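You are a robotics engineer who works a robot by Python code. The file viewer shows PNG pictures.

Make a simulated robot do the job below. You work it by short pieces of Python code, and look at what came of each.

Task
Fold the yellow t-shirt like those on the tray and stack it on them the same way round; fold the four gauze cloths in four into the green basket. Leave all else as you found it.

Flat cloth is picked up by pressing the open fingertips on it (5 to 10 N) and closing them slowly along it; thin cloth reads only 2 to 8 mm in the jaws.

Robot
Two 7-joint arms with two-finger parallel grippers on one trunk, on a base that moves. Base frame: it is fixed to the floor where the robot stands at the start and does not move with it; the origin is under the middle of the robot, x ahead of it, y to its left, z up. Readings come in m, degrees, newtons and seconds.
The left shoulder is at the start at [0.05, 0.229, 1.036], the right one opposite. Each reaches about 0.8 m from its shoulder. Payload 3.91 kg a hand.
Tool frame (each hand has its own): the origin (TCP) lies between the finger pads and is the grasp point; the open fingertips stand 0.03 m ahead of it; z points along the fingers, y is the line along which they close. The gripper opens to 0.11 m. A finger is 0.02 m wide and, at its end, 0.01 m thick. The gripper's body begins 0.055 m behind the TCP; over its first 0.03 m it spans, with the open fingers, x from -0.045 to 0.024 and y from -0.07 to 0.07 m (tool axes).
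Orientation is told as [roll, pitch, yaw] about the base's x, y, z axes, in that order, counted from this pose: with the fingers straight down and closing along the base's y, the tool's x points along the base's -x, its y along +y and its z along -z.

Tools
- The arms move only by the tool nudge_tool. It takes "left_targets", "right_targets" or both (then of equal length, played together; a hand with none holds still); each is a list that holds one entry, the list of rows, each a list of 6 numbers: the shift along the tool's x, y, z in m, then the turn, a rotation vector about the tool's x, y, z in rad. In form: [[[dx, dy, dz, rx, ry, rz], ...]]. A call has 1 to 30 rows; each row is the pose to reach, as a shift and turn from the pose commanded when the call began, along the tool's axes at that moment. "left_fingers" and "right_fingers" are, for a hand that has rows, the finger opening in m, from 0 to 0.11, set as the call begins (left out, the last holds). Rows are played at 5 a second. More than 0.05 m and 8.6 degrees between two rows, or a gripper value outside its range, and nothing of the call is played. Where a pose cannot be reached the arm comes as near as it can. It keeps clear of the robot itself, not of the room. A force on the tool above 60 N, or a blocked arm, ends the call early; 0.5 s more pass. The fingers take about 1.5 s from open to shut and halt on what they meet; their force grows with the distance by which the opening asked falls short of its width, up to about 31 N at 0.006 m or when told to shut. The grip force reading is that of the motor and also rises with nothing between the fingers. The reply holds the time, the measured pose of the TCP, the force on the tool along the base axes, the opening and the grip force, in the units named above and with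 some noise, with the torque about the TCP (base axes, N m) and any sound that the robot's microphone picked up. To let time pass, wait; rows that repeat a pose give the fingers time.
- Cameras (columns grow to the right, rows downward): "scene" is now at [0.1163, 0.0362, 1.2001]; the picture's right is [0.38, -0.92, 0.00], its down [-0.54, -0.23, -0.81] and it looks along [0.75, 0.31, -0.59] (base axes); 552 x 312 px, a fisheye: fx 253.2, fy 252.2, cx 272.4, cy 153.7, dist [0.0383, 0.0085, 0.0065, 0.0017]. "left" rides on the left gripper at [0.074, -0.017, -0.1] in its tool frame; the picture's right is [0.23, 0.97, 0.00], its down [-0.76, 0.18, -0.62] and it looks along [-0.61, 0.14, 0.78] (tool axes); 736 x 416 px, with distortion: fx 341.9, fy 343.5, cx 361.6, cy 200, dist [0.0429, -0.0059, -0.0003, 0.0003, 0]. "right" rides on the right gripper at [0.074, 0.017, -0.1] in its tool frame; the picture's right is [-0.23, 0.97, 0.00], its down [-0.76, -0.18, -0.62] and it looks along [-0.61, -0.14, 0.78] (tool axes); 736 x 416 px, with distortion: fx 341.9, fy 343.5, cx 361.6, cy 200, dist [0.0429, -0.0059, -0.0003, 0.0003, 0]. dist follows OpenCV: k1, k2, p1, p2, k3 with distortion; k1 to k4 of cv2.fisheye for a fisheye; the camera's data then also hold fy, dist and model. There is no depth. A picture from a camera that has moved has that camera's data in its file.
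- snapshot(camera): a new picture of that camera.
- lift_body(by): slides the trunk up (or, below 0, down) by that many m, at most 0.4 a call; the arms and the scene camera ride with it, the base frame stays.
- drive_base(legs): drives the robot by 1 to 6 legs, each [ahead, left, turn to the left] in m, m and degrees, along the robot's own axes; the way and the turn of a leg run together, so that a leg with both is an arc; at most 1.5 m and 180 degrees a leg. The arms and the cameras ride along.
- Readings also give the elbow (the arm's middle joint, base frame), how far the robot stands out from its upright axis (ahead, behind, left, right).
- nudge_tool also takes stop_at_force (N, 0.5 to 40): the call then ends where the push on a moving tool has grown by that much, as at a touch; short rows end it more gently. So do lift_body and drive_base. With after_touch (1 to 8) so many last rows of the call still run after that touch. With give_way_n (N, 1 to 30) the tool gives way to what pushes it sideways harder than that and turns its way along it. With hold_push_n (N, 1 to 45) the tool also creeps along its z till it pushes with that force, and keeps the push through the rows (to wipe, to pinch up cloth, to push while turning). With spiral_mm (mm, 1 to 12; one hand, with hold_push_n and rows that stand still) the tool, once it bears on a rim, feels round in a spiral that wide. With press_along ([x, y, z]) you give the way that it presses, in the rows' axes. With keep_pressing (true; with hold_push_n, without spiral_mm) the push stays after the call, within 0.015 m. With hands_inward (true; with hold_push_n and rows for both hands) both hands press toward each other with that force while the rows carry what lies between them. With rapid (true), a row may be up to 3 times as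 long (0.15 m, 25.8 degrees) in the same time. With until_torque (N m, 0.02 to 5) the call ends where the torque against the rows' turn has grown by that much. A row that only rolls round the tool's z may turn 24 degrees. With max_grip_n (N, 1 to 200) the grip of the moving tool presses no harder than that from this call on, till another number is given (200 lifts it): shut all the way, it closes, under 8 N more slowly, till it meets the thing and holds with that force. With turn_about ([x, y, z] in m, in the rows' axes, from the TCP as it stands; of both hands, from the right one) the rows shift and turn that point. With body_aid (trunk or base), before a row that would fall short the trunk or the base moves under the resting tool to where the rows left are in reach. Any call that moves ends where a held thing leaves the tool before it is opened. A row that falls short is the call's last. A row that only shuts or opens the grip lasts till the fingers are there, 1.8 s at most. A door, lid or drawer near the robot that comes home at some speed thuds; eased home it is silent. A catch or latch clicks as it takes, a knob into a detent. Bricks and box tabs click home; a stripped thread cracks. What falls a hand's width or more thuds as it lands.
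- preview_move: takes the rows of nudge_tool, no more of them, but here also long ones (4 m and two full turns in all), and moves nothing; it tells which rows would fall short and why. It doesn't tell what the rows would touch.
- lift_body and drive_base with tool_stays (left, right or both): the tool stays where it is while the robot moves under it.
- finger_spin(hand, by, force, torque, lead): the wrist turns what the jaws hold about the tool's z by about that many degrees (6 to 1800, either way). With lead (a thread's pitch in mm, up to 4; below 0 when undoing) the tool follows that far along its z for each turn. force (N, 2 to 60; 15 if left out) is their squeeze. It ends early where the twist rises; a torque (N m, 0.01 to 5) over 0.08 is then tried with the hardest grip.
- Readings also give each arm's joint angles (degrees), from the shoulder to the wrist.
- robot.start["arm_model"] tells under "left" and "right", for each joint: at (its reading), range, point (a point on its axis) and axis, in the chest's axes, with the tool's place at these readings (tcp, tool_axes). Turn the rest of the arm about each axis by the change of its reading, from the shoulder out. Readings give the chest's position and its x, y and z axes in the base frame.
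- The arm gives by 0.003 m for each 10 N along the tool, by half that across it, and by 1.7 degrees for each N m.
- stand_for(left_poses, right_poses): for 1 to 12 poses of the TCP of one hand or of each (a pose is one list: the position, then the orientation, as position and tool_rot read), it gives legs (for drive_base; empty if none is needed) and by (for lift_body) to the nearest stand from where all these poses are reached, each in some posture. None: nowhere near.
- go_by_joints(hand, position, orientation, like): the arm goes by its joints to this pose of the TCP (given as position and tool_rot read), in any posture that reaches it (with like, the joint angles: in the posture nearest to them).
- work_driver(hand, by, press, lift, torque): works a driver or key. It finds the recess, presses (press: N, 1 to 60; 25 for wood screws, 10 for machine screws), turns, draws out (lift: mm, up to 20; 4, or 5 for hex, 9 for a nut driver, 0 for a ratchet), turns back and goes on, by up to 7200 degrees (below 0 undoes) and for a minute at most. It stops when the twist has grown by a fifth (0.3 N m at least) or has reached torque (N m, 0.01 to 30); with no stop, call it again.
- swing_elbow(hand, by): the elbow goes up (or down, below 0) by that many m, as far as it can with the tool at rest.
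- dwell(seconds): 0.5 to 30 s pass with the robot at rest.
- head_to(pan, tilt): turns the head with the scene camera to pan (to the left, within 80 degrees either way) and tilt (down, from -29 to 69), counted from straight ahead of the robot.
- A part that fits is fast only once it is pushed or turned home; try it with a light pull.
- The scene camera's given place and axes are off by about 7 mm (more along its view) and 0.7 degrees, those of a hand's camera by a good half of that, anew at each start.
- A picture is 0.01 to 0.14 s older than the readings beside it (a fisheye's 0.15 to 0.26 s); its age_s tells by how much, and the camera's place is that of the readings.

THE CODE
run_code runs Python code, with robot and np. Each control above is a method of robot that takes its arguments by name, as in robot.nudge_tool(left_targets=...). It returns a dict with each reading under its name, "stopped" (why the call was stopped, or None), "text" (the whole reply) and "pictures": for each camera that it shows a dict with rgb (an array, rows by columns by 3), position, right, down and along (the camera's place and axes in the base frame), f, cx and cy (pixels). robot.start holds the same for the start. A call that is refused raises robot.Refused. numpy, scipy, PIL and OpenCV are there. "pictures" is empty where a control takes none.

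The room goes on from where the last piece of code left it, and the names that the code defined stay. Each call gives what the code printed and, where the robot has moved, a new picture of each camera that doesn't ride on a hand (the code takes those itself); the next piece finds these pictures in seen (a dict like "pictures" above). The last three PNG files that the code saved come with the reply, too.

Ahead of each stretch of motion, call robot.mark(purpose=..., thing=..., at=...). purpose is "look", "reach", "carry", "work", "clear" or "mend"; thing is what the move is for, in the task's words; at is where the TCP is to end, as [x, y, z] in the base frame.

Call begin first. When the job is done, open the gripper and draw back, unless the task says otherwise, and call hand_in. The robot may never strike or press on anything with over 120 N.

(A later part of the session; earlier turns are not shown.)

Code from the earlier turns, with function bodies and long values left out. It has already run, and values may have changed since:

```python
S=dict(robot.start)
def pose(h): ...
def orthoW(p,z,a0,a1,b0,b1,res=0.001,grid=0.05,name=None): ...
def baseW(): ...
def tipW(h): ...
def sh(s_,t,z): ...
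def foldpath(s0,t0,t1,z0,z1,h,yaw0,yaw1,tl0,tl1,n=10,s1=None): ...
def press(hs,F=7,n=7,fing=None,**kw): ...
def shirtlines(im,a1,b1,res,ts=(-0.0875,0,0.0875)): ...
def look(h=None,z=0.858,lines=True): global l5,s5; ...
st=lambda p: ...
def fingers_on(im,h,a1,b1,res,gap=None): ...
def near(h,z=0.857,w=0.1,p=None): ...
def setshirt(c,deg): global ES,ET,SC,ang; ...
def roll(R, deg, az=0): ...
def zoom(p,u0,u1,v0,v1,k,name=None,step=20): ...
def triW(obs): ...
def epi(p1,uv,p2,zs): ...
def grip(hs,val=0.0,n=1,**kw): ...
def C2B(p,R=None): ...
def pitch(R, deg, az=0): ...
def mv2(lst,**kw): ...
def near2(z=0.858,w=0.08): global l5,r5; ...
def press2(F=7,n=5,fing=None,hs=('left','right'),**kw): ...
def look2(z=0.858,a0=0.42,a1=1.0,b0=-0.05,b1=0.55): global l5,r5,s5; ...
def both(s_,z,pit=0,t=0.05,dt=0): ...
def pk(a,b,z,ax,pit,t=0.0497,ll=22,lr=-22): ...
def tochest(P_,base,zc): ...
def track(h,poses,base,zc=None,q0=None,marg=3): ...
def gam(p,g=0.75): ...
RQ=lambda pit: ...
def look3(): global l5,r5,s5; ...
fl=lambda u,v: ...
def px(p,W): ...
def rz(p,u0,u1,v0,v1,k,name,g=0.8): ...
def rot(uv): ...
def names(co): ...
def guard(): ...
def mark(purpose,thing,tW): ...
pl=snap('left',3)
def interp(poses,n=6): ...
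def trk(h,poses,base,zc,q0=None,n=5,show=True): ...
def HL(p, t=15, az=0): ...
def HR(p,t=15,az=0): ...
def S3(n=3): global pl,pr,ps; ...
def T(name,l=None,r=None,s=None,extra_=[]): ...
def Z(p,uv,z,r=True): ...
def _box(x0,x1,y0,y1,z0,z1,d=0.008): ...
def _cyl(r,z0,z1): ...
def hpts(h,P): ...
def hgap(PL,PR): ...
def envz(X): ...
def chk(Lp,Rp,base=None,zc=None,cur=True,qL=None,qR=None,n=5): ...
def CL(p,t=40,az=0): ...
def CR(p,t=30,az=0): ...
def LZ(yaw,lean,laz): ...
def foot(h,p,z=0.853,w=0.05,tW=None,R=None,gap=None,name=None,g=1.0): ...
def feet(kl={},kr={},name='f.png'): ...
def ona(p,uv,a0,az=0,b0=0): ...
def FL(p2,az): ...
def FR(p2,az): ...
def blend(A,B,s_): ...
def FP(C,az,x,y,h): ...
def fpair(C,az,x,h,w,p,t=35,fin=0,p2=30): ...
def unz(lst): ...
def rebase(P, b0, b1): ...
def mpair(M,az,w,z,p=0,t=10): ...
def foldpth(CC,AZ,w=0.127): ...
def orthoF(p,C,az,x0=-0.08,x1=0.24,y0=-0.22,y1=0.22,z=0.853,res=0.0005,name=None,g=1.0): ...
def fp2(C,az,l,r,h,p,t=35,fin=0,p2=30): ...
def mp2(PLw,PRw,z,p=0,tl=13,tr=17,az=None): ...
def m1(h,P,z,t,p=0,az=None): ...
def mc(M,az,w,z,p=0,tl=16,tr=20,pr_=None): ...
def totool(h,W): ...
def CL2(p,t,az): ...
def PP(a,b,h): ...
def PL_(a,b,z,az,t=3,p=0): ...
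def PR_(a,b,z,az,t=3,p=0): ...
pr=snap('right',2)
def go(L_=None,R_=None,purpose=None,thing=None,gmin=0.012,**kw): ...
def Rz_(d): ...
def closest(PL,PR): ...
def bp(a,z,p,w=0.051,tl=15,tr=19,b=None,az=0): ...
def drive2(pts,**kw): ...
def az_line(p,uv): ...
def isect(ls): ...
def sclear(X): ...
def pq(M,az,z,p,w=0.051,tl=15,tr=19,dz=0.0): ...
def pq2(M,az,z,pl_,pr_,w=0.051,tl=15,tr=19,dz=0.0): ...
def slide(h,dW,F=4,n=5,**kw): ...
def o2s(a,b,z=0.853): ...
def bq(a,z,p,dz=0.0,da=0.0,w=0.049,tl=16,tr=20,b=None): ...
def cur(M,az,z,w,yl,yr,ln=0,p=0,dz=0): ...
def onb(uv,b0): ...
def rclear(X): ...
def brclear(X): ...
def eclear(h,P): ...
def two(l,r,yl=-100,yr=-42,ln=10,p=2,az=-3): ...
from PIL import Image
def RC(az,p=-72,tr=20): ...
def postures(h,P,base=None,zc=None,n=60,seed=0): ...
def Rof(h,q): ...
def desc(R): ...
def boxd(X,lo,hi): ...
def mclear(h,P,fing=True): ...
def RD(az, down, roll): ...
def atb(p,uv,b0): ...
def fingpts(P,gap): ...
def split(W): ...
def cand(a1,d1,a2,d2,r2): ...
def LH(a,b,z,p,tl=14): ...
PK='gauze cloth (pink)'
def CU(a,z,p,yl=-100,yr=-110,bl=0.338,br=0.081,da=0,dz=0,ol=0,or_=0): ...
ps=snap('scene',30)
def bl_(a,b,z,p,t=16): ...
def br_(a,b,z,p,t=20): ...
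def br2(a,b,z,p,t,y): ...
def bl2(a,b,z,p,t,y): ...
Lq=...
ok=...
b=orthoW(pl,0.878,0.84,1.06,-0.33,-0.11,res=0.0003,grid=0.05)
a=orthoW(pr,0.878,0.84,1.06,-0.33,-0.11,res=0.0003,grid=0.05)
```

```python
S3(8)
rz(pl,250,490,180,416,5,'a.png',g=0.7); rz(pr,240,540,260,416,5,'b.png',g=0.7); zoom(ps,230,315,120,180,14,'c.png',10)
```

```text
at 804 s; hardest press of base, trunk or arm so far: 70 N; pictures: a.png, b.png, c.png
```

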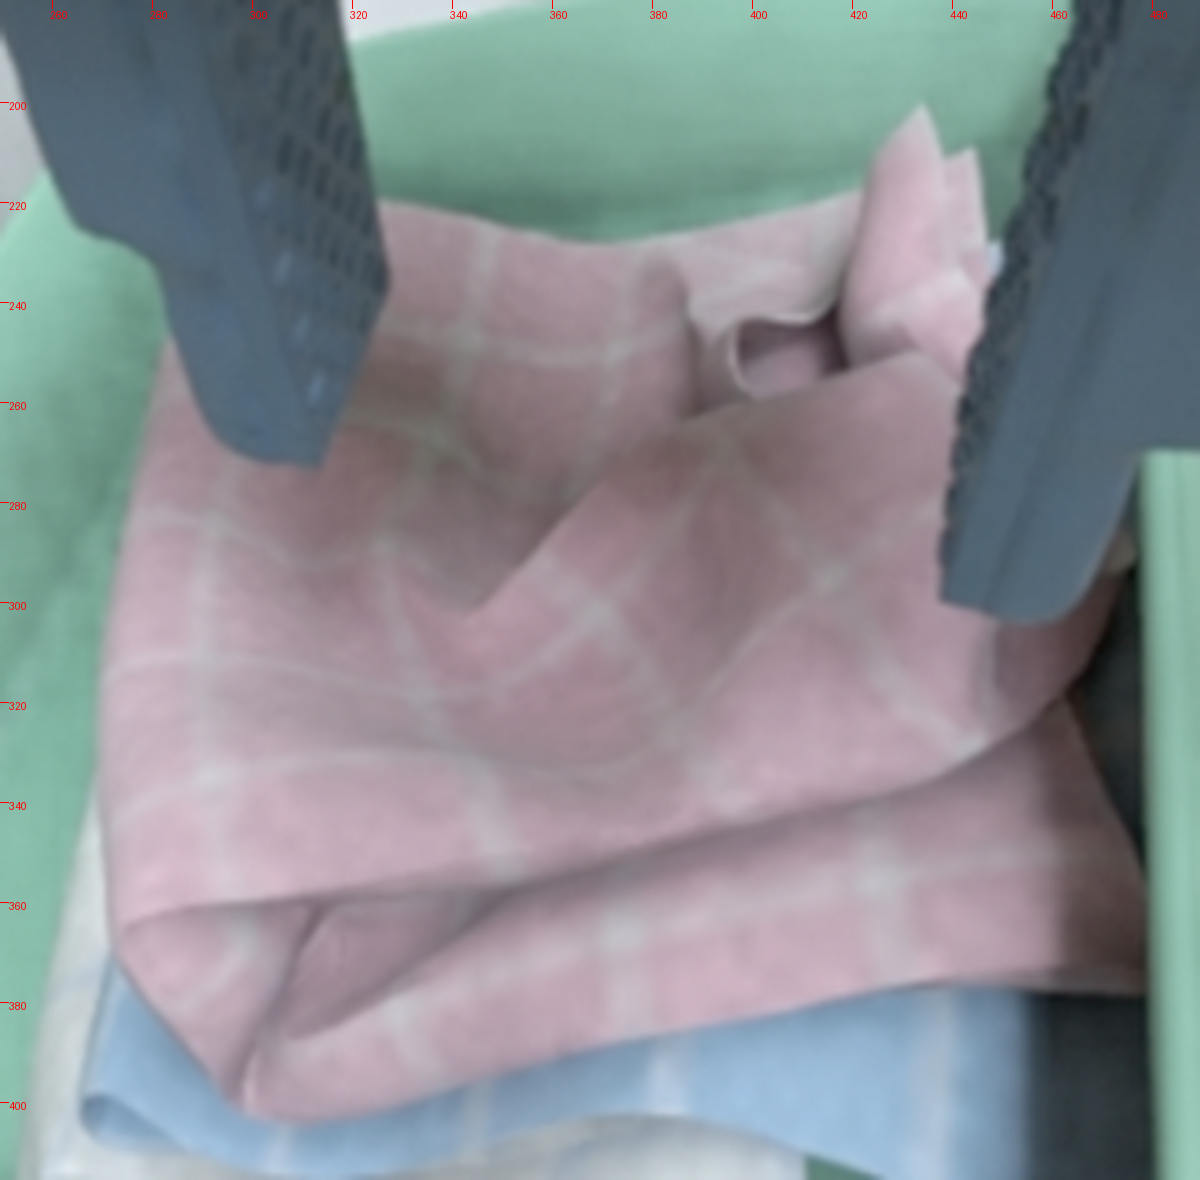

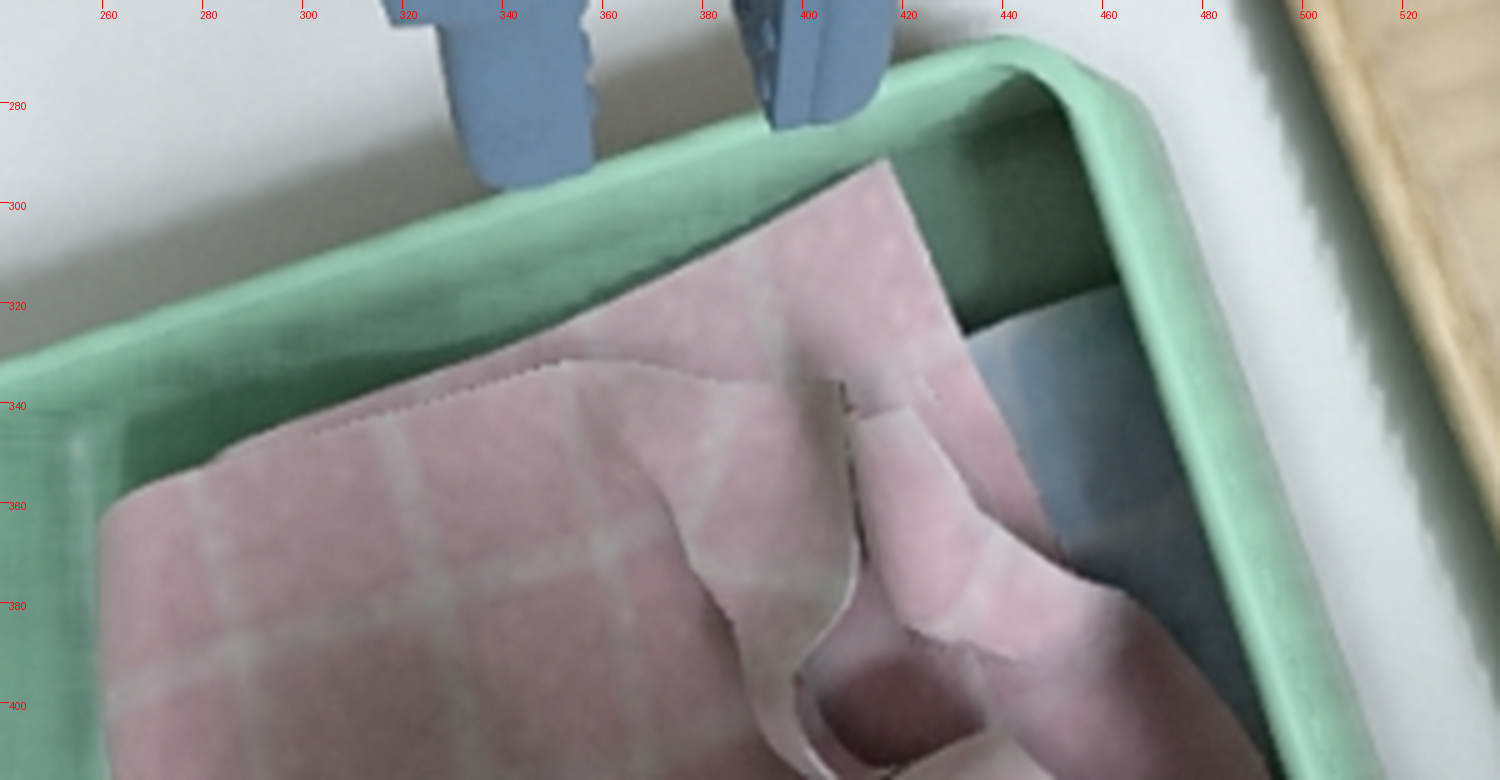

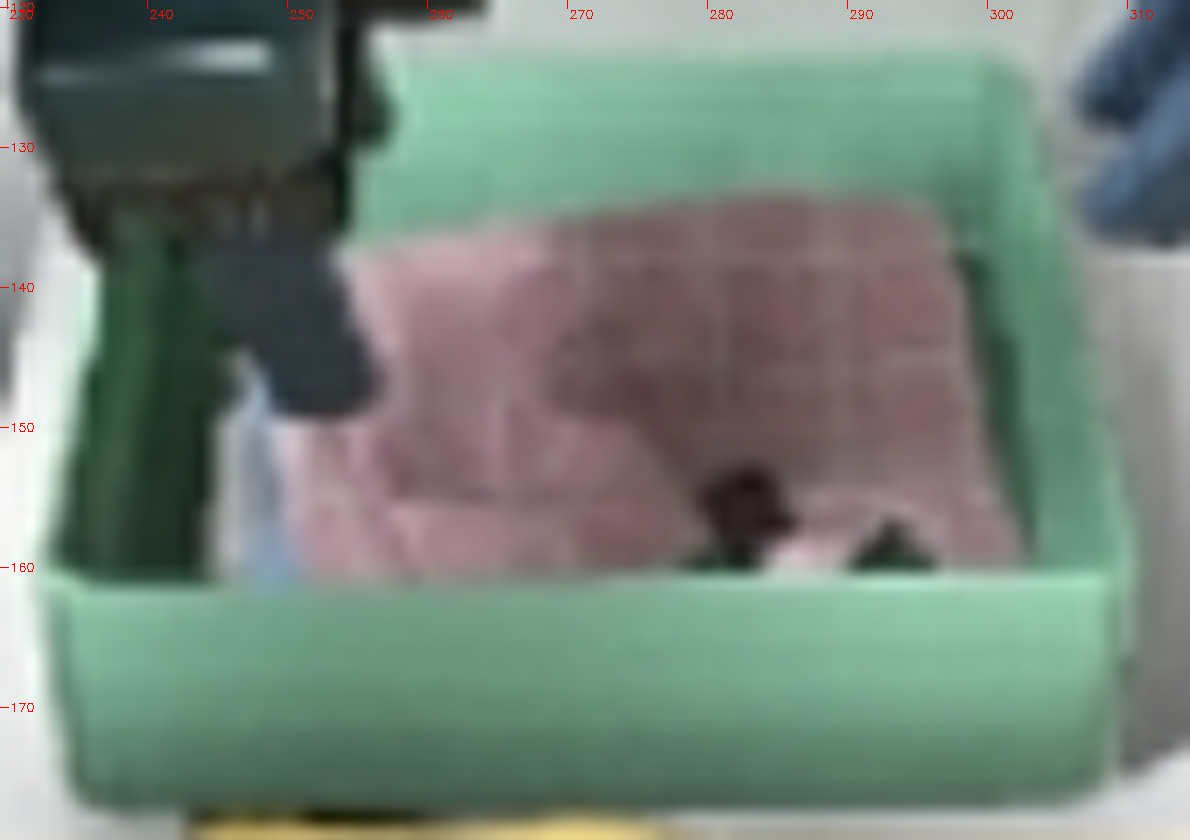

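```python
T('c4 l2',l=(368,302),s=(265.5,153)) 
print(Z(pl,(397,286),0.895),Z(pl,(397,286),0.88))
T('pleat hem',l=(433,250),r=(440,405))
T('L4 corner',l=(434,200),r=(408,336))
T('L3 corner',l=(444,209),r=(421,341))
P1=bl2(0.912,-0.219,0.866,23,3,0);P2=bl2(0.908,-0.168,0.866,23,3,0)
er,Q,EL=trk('left',[pose('left'),P1,P2],baseW(),S['chest position'][2],None,2,True)
print(eclear('left',P1),eclear('left',P2))
```

```text
c4 l2 [ 0.9168 -0.2052  0.8906] [0.0018, 0.0018]
[ 0.8977 -0.2156  0.895 ] [ 0.9051 -0.2273  0.88  ]
pleat hem [ 0.8797 -0.2517  0.8878] [0.0005, 0.0005]
L4 corner [ 0.8826 -0.2946  0.8999] [0.0031, 0.0031]
L3 corner [ 0.8765 -0.2898  0.8933] [0.0036, 0.0036]
   left 0 err 0.0000 [93, 6, -96, 43, 88, -65, -53] elb [0.54, 0.02, 1.17]
   left 1 err 0.0501 [83, -12, -100, 15, 87, -58, -60] elb [0.52, -0.08, 1.11]
   left 2 err 0.0460 [83, -12, -97, 8, 90, -59, -70] elb [0.52, -0.08, 1.11]
0.017499435371422845 0.017499435371422845
at 804 s; hardest press of base, trunk or arm so far: 70 N; pictures: none, as the robot has not moved
```

```python
for p_ in (26,29,32,35):
  for t_ in (10,15,20):
    for y_ in (0,10,20):
        P1=bl2(0.91,-0.217,0.869,p_,t_,y_);P2=bl2(0.906,-0.168,0.869,p_,t_,y_)
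        e=min(eclear('left',P1),eclear('left',P2),eclear('left',bl2(0.908,-0.19,0.869,p_,t_,y_)))
        er,Q,EL=trk('left',[pose('left'),P1,P2],baseW(),S['chest position'][2],None,2,False)
        if e>0.0 and er.max()<0.012: print(p_,t_,y_,round(e,3),round(er.max(),4),int(Q[2][3]))
```

```text
26 10 0 0.013 0.0088 7
26 10 10 0.017 0.0091 7
26 15 0 0.01 0.0061 7
26 15 10 0.014 0.0032 7
26 15 20 0.016 0.0038 7
26 20 0 0.006 0.0049 7
26 20 10 0.01 0.0002 16
26 20 20 0.011 0.0002 21
29 10 0 0.014 0.001 7
29 10 10 0.014 0.0021 7
29 10 20 0.007 0.0066 7
29 15 0 0.006 0.0002 16
29 15 10 0.01 0.0002 21
29 15 20 0.003 0.0002 18
29 20 0 0.003 0.0002 19
29 20 10 0.007 0.0003 27
32 10 0 0.01 0.0001 25
32 10 10 0.0 0.0002 22
32 15 0 0.007 0.0003 28
at 804 s; hardest press of base, trunk or arm so far: 70 N; pictures: none, as the robot has not moved
```

```python
ok=go([bl2(0.895,-0.205,0.935,29,10,1),bl2(0.906,-0.218,0.905,31,11,2),bl2(0.907,-0.219,0.878,31,11,2)],[br2(0.855,-0.36,0.995,28,18,0),br2(0.845,-0.385,1.0,28,16,0),br2(0.84,-0.395,1.0,28,15,0)],'mend',PK,v=0.06,w=25,lf=0.0)
if ok:
    print(S['left_wrist_force'])
    press('left',3.0,4)
    S3(3)
    rz(pl,100,736,100,416,2,'a.png',g=0.7); zoom(ps,230,315,120,180,12,'c.png',10)
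```

```text
min gap 0.066 env 0.020 elbR b -0.61
preview 10 rows: every row is in reach
  > left joints allow a turn about the tool's z of: [110.0, -230.0]
  > right joints allow a turn about the tool's z of: [240.0, -110.0]
  > hardest press of base, trunk or arm so far: 70 N
  > stops so far: 2
  left [0.9169, 0.0216, 0.9035] [31.6, -9.3, -79.1] F [-0.4, 1.2, 0.2] gap 0.0 9.5 q [82.8, -4.7, -95.8, 26.9, 82.0, -49.6, -55.5]
  right [0.9031, -0.1794, 1.0252] [28.8, 13.3, -67.6] F [0.5, 0.8, 0.1] gap 0.0142 0.0 q [105.9, 34.1, -110.1, 72.8, -77.7, 52.3, -57.1]
  t 806.3 base [0.2305, -0.1718, 15.1] chest [0.2296, -0.1737, 1.1488]
[-0.4, 1.2, 0.2]
  > left_mean force: [-0.45, 0.91, 0.28]
  > right_mean force: [0.55, 0.72, 0.01]
  > left joints allow a turn about the tool's z of: [110.0, -230.0]
  > hardest press of base, trunk or arm so far: 70 N
  > stops so far: 2
  left tip [ 0.9066 -0.2188  0.8734] F [-0.5, 1.0, 0.3] gap 0.0 9.4 t 807.4
at 808 s; hardest press of base, trunk or arm so far: 70 N; pictures: scene, a.png, c.png
```

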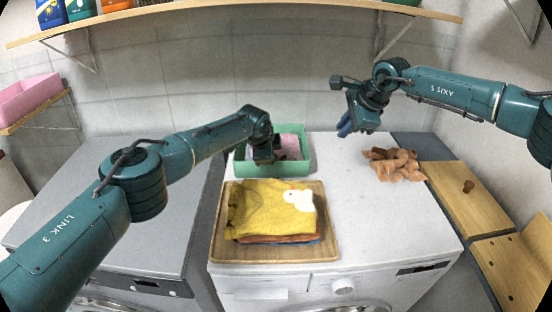

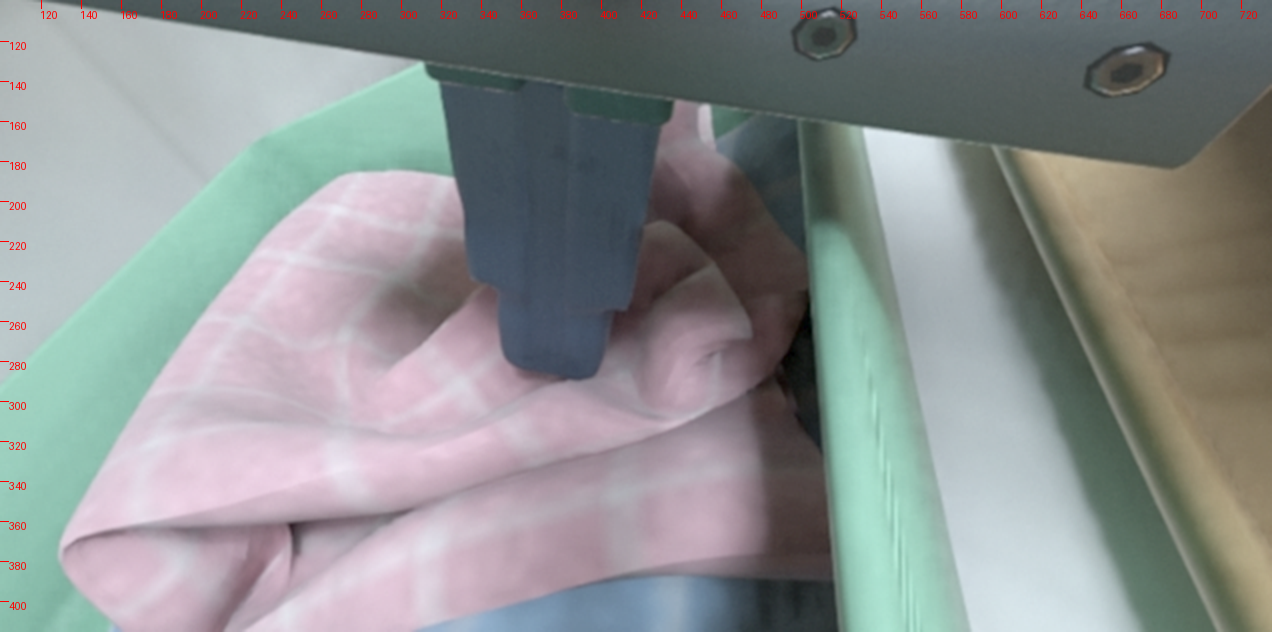

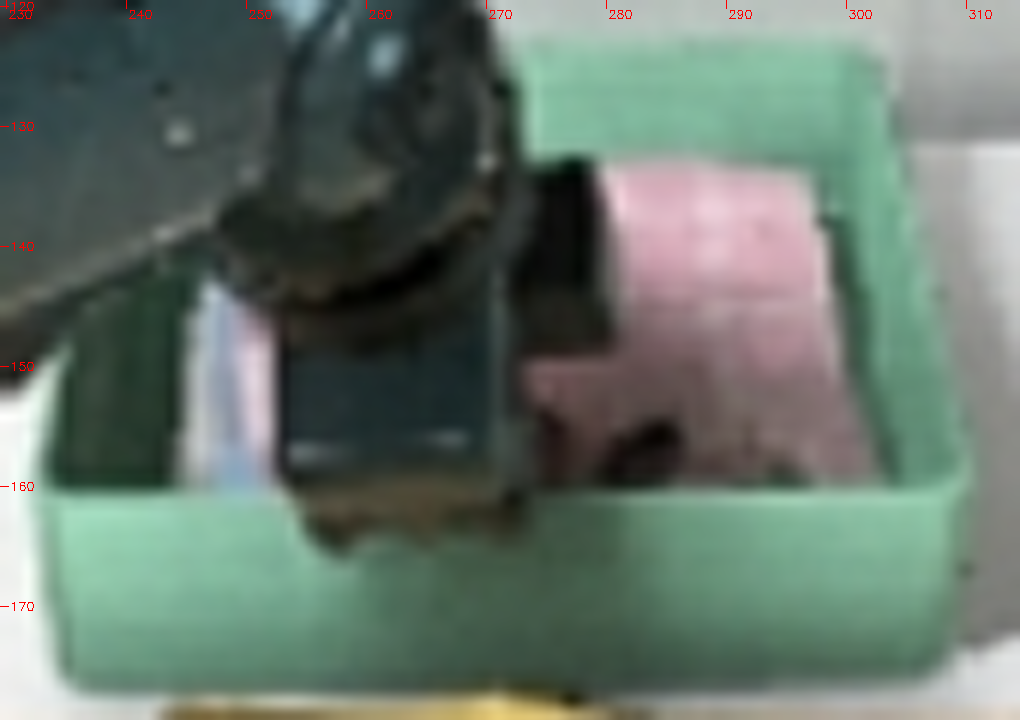

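```python
press('left',3.0,4)
slide('left',(-0.002,0.04),2.5,8)
S3(3)
rz(pl,100,736,100,416,2,'a.png',g=0.7); zoom(ps,230,315,120,180,12,'c.png',10)
```

```text
> left_mean force: [-0.47, 1.04, 0.35]
  > right_mean force: [0.54, 0.73, 0.02]
  > left joints allow a turn about the tool's z of: [110.0, -230.0]
  > hardest press of base, trunk or arm so far: 70 N
  > stops so far: 2
  left tip [ 0.9064 -0.2189  0.8691] F [-0.4, 1.0, 0.5] gap 0.0 9.3 t 808.7
  left tip [ 0.9053 -0.1791  0.8676] F [-0.3, -0.1, 2.3] gap 0.0 9.7 t 810.7
at 811 s; hardest press of base, trunk or arm so far: 70 N; pictures: scene, a.png, c.png
```

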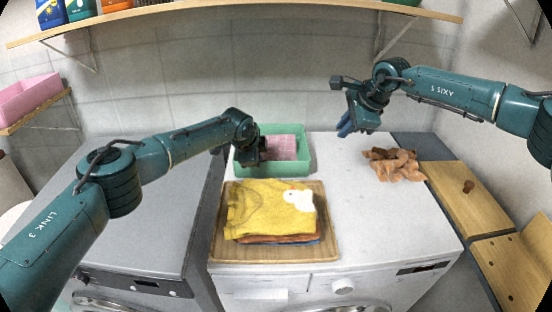

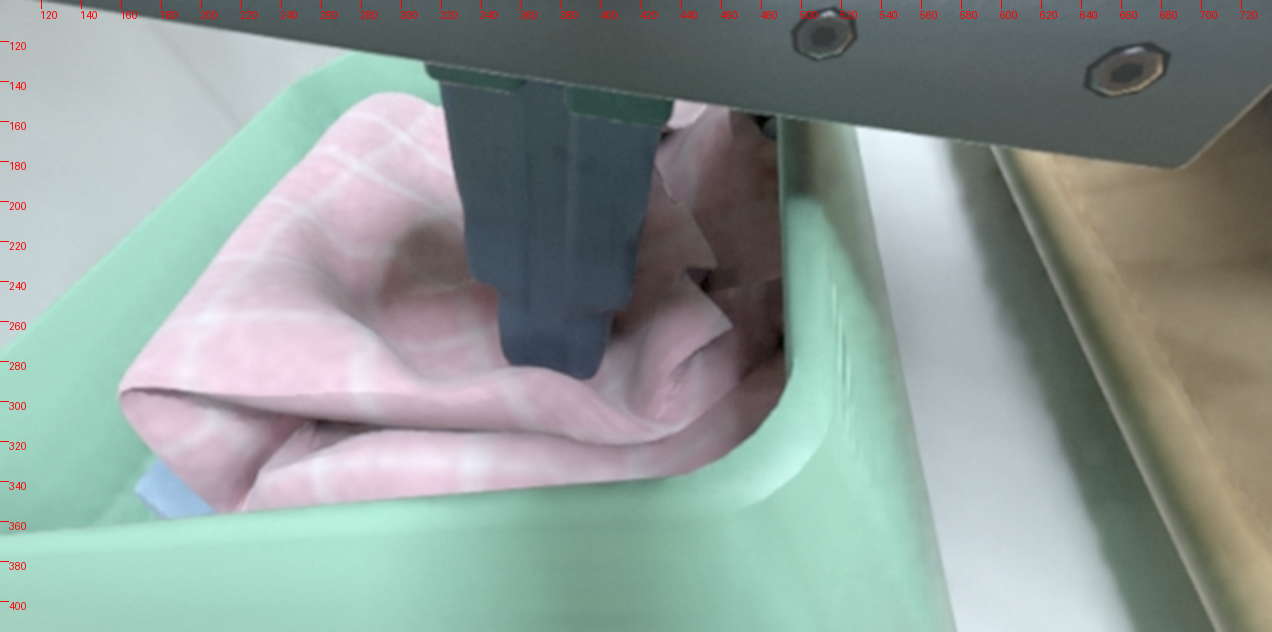

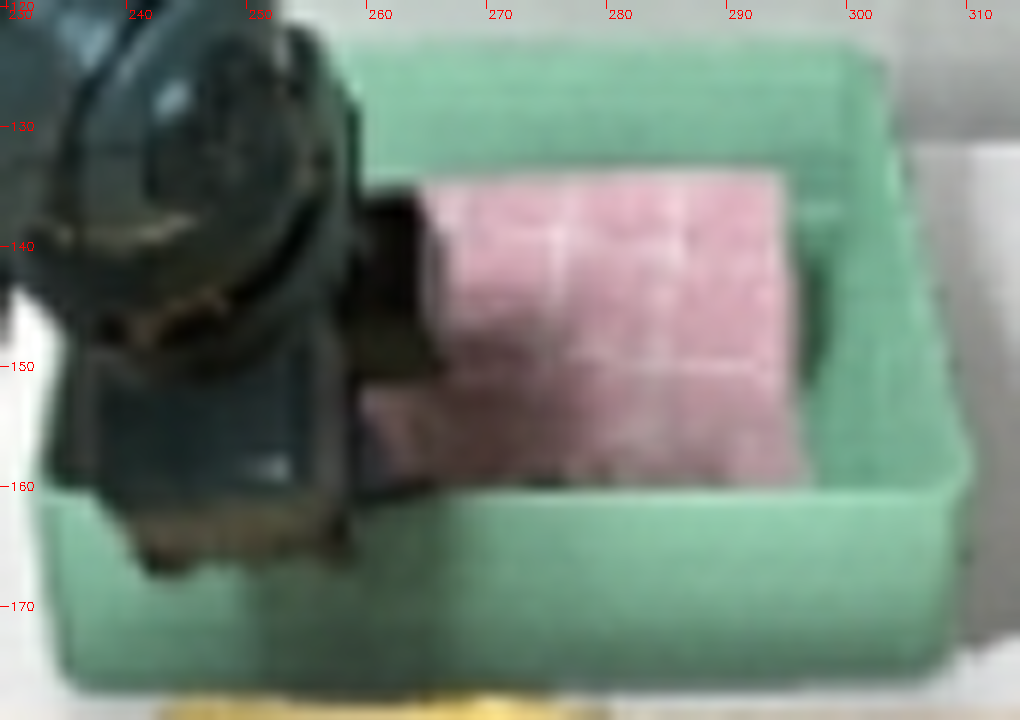

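```python
ok=go([bl2(0.903,-0.179,0.90,30,10,2),bl2(0.885,-0.20,0.95,26,4,1),bl2(0.87,-0.225,0.995,24,0,0)],None,'clear',PK,v=0.08,w=25,lf=0.07)
S3(6)
rz(pl,200,520,150,416,4,'a.png',g=0.7); zoom(ps,230,315,120,180,12,'b.png',10)
b=orthoW(pl,0.878,0.84,1.06,-0.33,-0.11,res=0.0003,grid=0.05);Image.fromarray(b).save('c.png')
```

```text
min gap 0.058 env 0.009 elbR b -0.61
preview 11 rows: every row is in reach
  > left joints allow a turn about the tool's z of: [120.0, -220.0]
  > hardest press of base, trunk or arm so far: 70 N
  > stops so far: 2
  left [0.8857, 0.0025, 1.0216] [23.9, -0.3, -75.0] F [-0.3, 1.0, 0.1] gap 0.0702 0.1 q [95.6, -7.4, -92.6, 30.5, 80.8, -74.1, -50.3]
  t 813.4 base [0.2305, -0.1718, 15.1] chest [0.2296, -0.1736, 1.1488]
at 813 s; hardest press of base, trunk or arm so far: 70 N; pictures: scene, a.png, b.png, c.png
```

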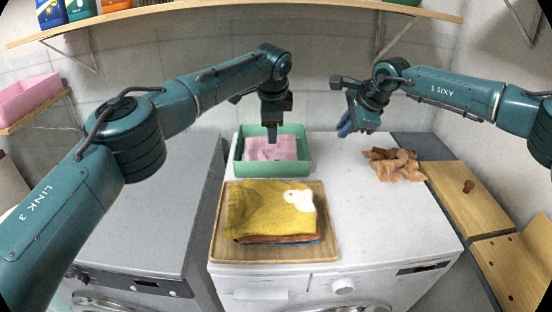

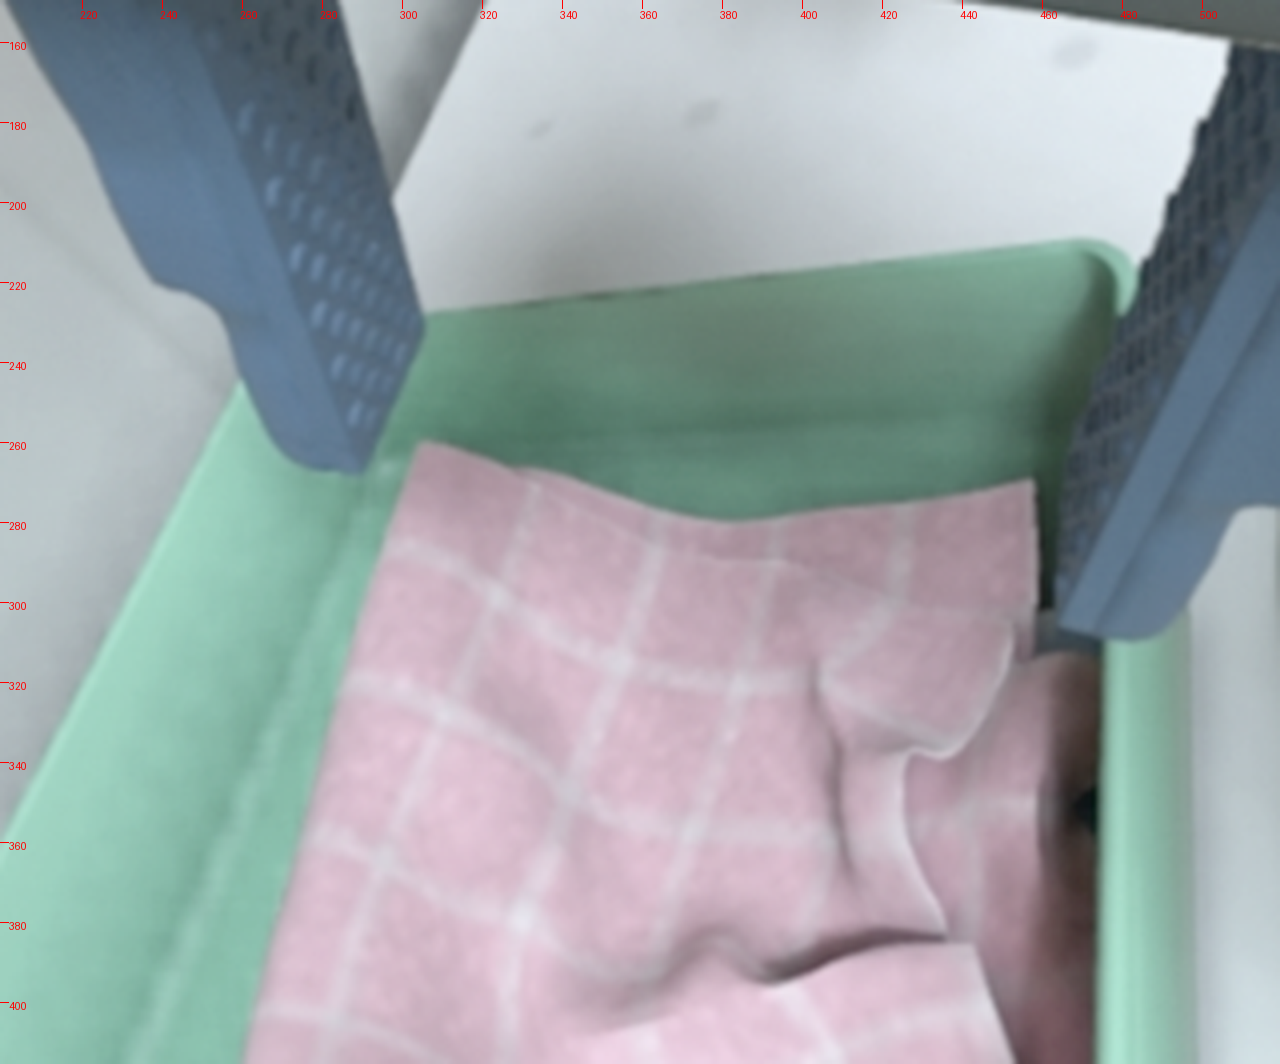

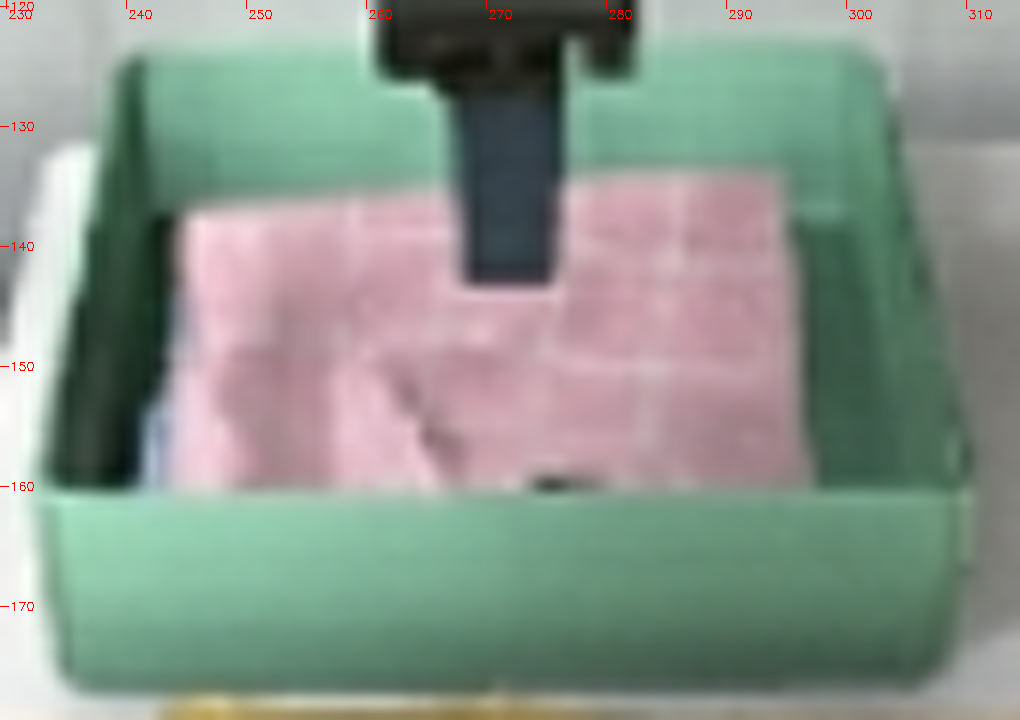

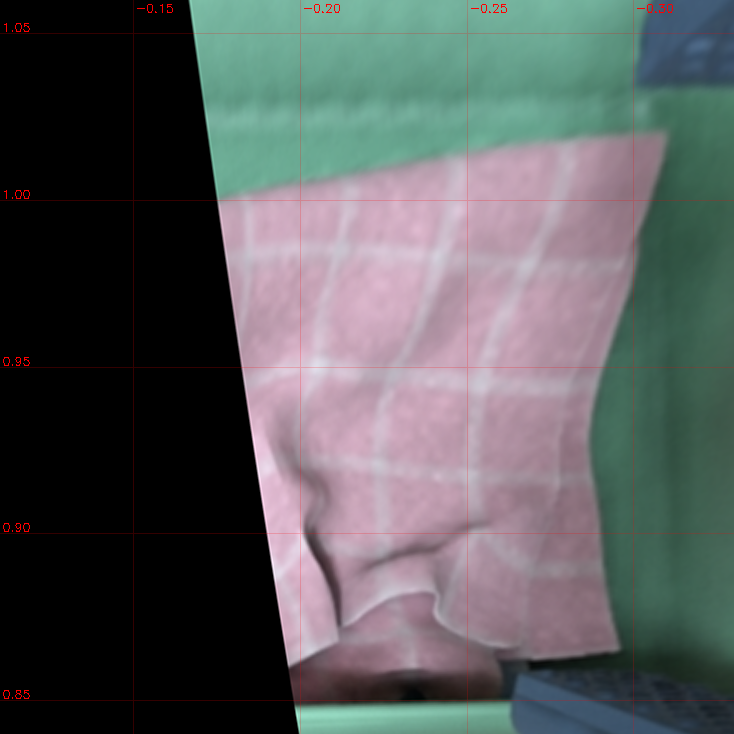

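```python
pl_prev=pl
ok=go([bl2(0.855,-0.165,1.005,26,0,0)],None,'clear',PK,v=0.1,w=25)
S3(6)
rz(pl,200,520,150,416,4,'a.png',g=0.7)
b=orthoW(pl,0.878,0.84,1.06,-0.33,-0.11,res=0.0003,grid=0.05);Image.fromarray(b).save('c.png')
```

```text
min gap 0.069 env 0.065 elbR b -0.61
preview 5 rows: every row is in reach
  > left joints allow a turn about the tool's z of: [130.0, -220.0]
  > hardest press of base, trunk or arm so far: 70 N
  > stops so far: 2
  left [0.8569, 0.0553, 1.0325] [25.9, 0.0, -75.4] F [-0.4, 0.7, 0.3] gap 0.0702 0.1 q [98.5, 9.0, -95.9, 54.4, 80.7, -73.1, -42.6]
  t 814.8 base [0.2305, -0.1718, 15.1] chest [0.2297, -0.1736, 1.1499]
at 815 s; hardest press of base, trunk or arm so far: 70 N; pictures: scene, a.png, c.png
```

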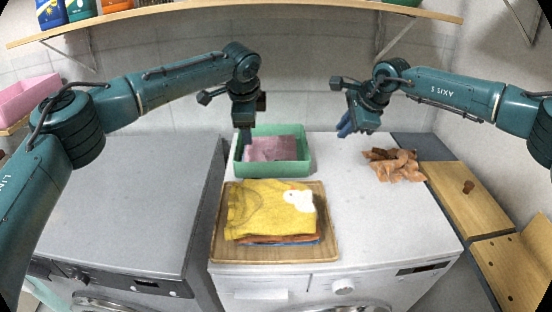

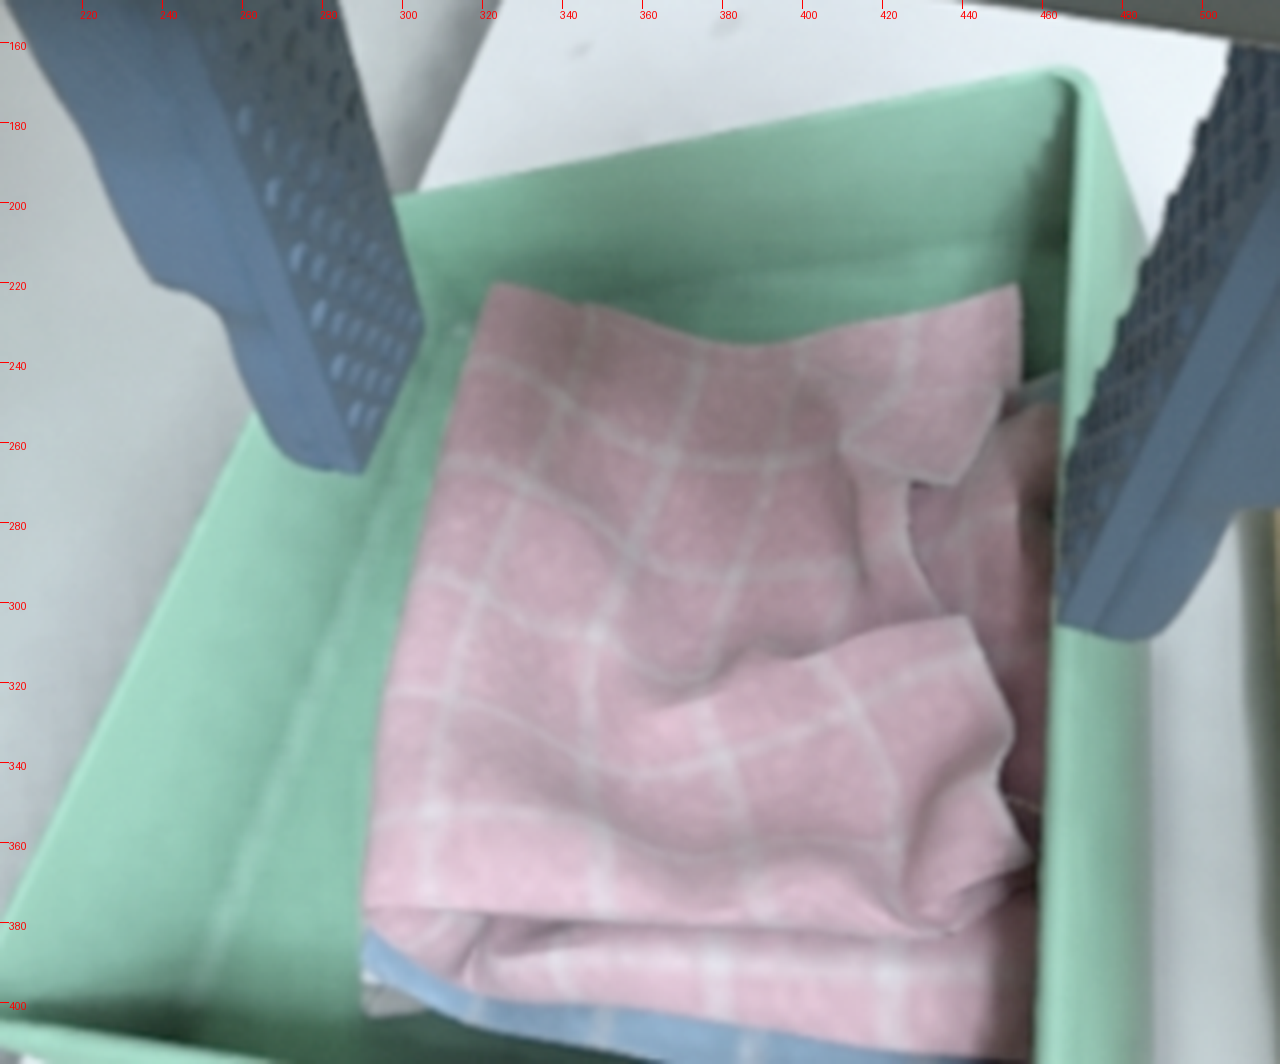

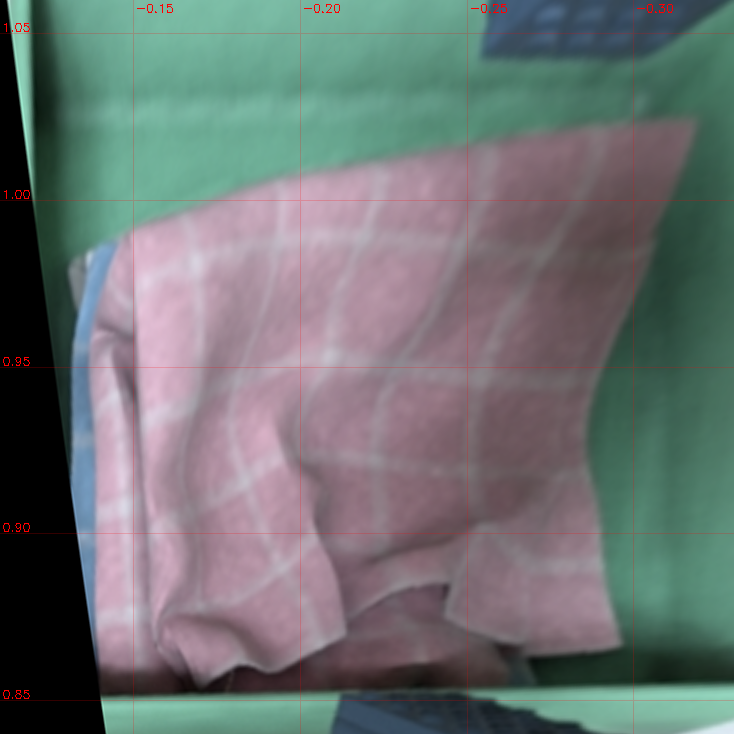

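```python
def T2(n_,a,b):
    x=triW([(pl_prev,rot(a)),(pl,rot(b))]); print(n_,x[0],x[1]); return x[0]
T2('L1 corner',(457.5,269),(453.5,220))
T2('L4 corner',(452.5,305),(450,247))
T2('L4 hem c1',(436,337),(437,270))
T2('back right',(305,260),(323,220))
T2('pleat tip',(442,385),(441,303))
T2('c1 l2',(384,321),(391,265))
T2('c2 l2',(372,357),(382,294))
T2('c1 l4',(324,298),(340,249))
T2('c3 l3',(330,378),(349,309))
T2('c3 l4',(296,365),(320,298))
T2('c4 l4',(283,405),(310,324))
T2('L3 hem c1',(458,349),(454,277))
T('back left',l=(290,378),s=(244,137.5))
```

```text
L1 corner [ 0.8645 -0.2934  0.8823] [0.0005, 0.0005]
L4 corner [ 0.8654 -0.2638  0.8821] [0.0002, 0.0002]
L4 hem c1 [ 0.8723 -0.2376  0.888 ] [0.0001, 0.0001]
back right [ 0.9886 -0.2865  0.9116] [0.0009, 0.0009]
pleat tip [ 0.8656 -0.2089  0.8881] [0.0003, 0.0003]
c1 l2 [ 0.9177 -0.2496  0.8807] [0.0012, 0.0012]
c2 l2 [ 0.9253 -0.2255  0.872 ] [0.0011, 0.0011]
c1 l4 [ 0.965  -0.2577  0.8994] [0.0012, 0.0012]
c3 l3 [ 0.9461 -0.2041  0.8857] [0.0006, 0.0006]
c3 l4 [ 0.9647 -0.2047  0.9038] [0.0009, 0.0009]
c4 l4 [ 0.9588 -0.179   0.9107] [0.0015, 0.0015]
L3 hem c1 [ 0.858  -0.2315  0.8868] [0.0003, 0.0003]
back left [ 0.9546 -0.1384  0.9192] [0.0006, 0.0006]
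at 815 s; hardest press of base, trunk or arm so far: 70 N; pictures: none, as the robot has not moved
```

```python
S3(6)
rz(pr,0,736,0,416,2,'a.png',g=0.8); zoom(ps,345,445,130,200,12,'b.png',10)
b=orthoW(pr,0.856,0.74,1.04,-0.76,-0.46,res=0.0004,grid=0.05);a=orthoW(ps,0.856,0.74,1.04,-0.76,-0.46,res=0.0004,grid=0.05);Image.fromarray(np.hstack([b,a])).save('c.png')
```

```text
at 815 s; hardest press of base, trunk or arm so far: 70 N; pictures: a.png, b.png, c.png
```

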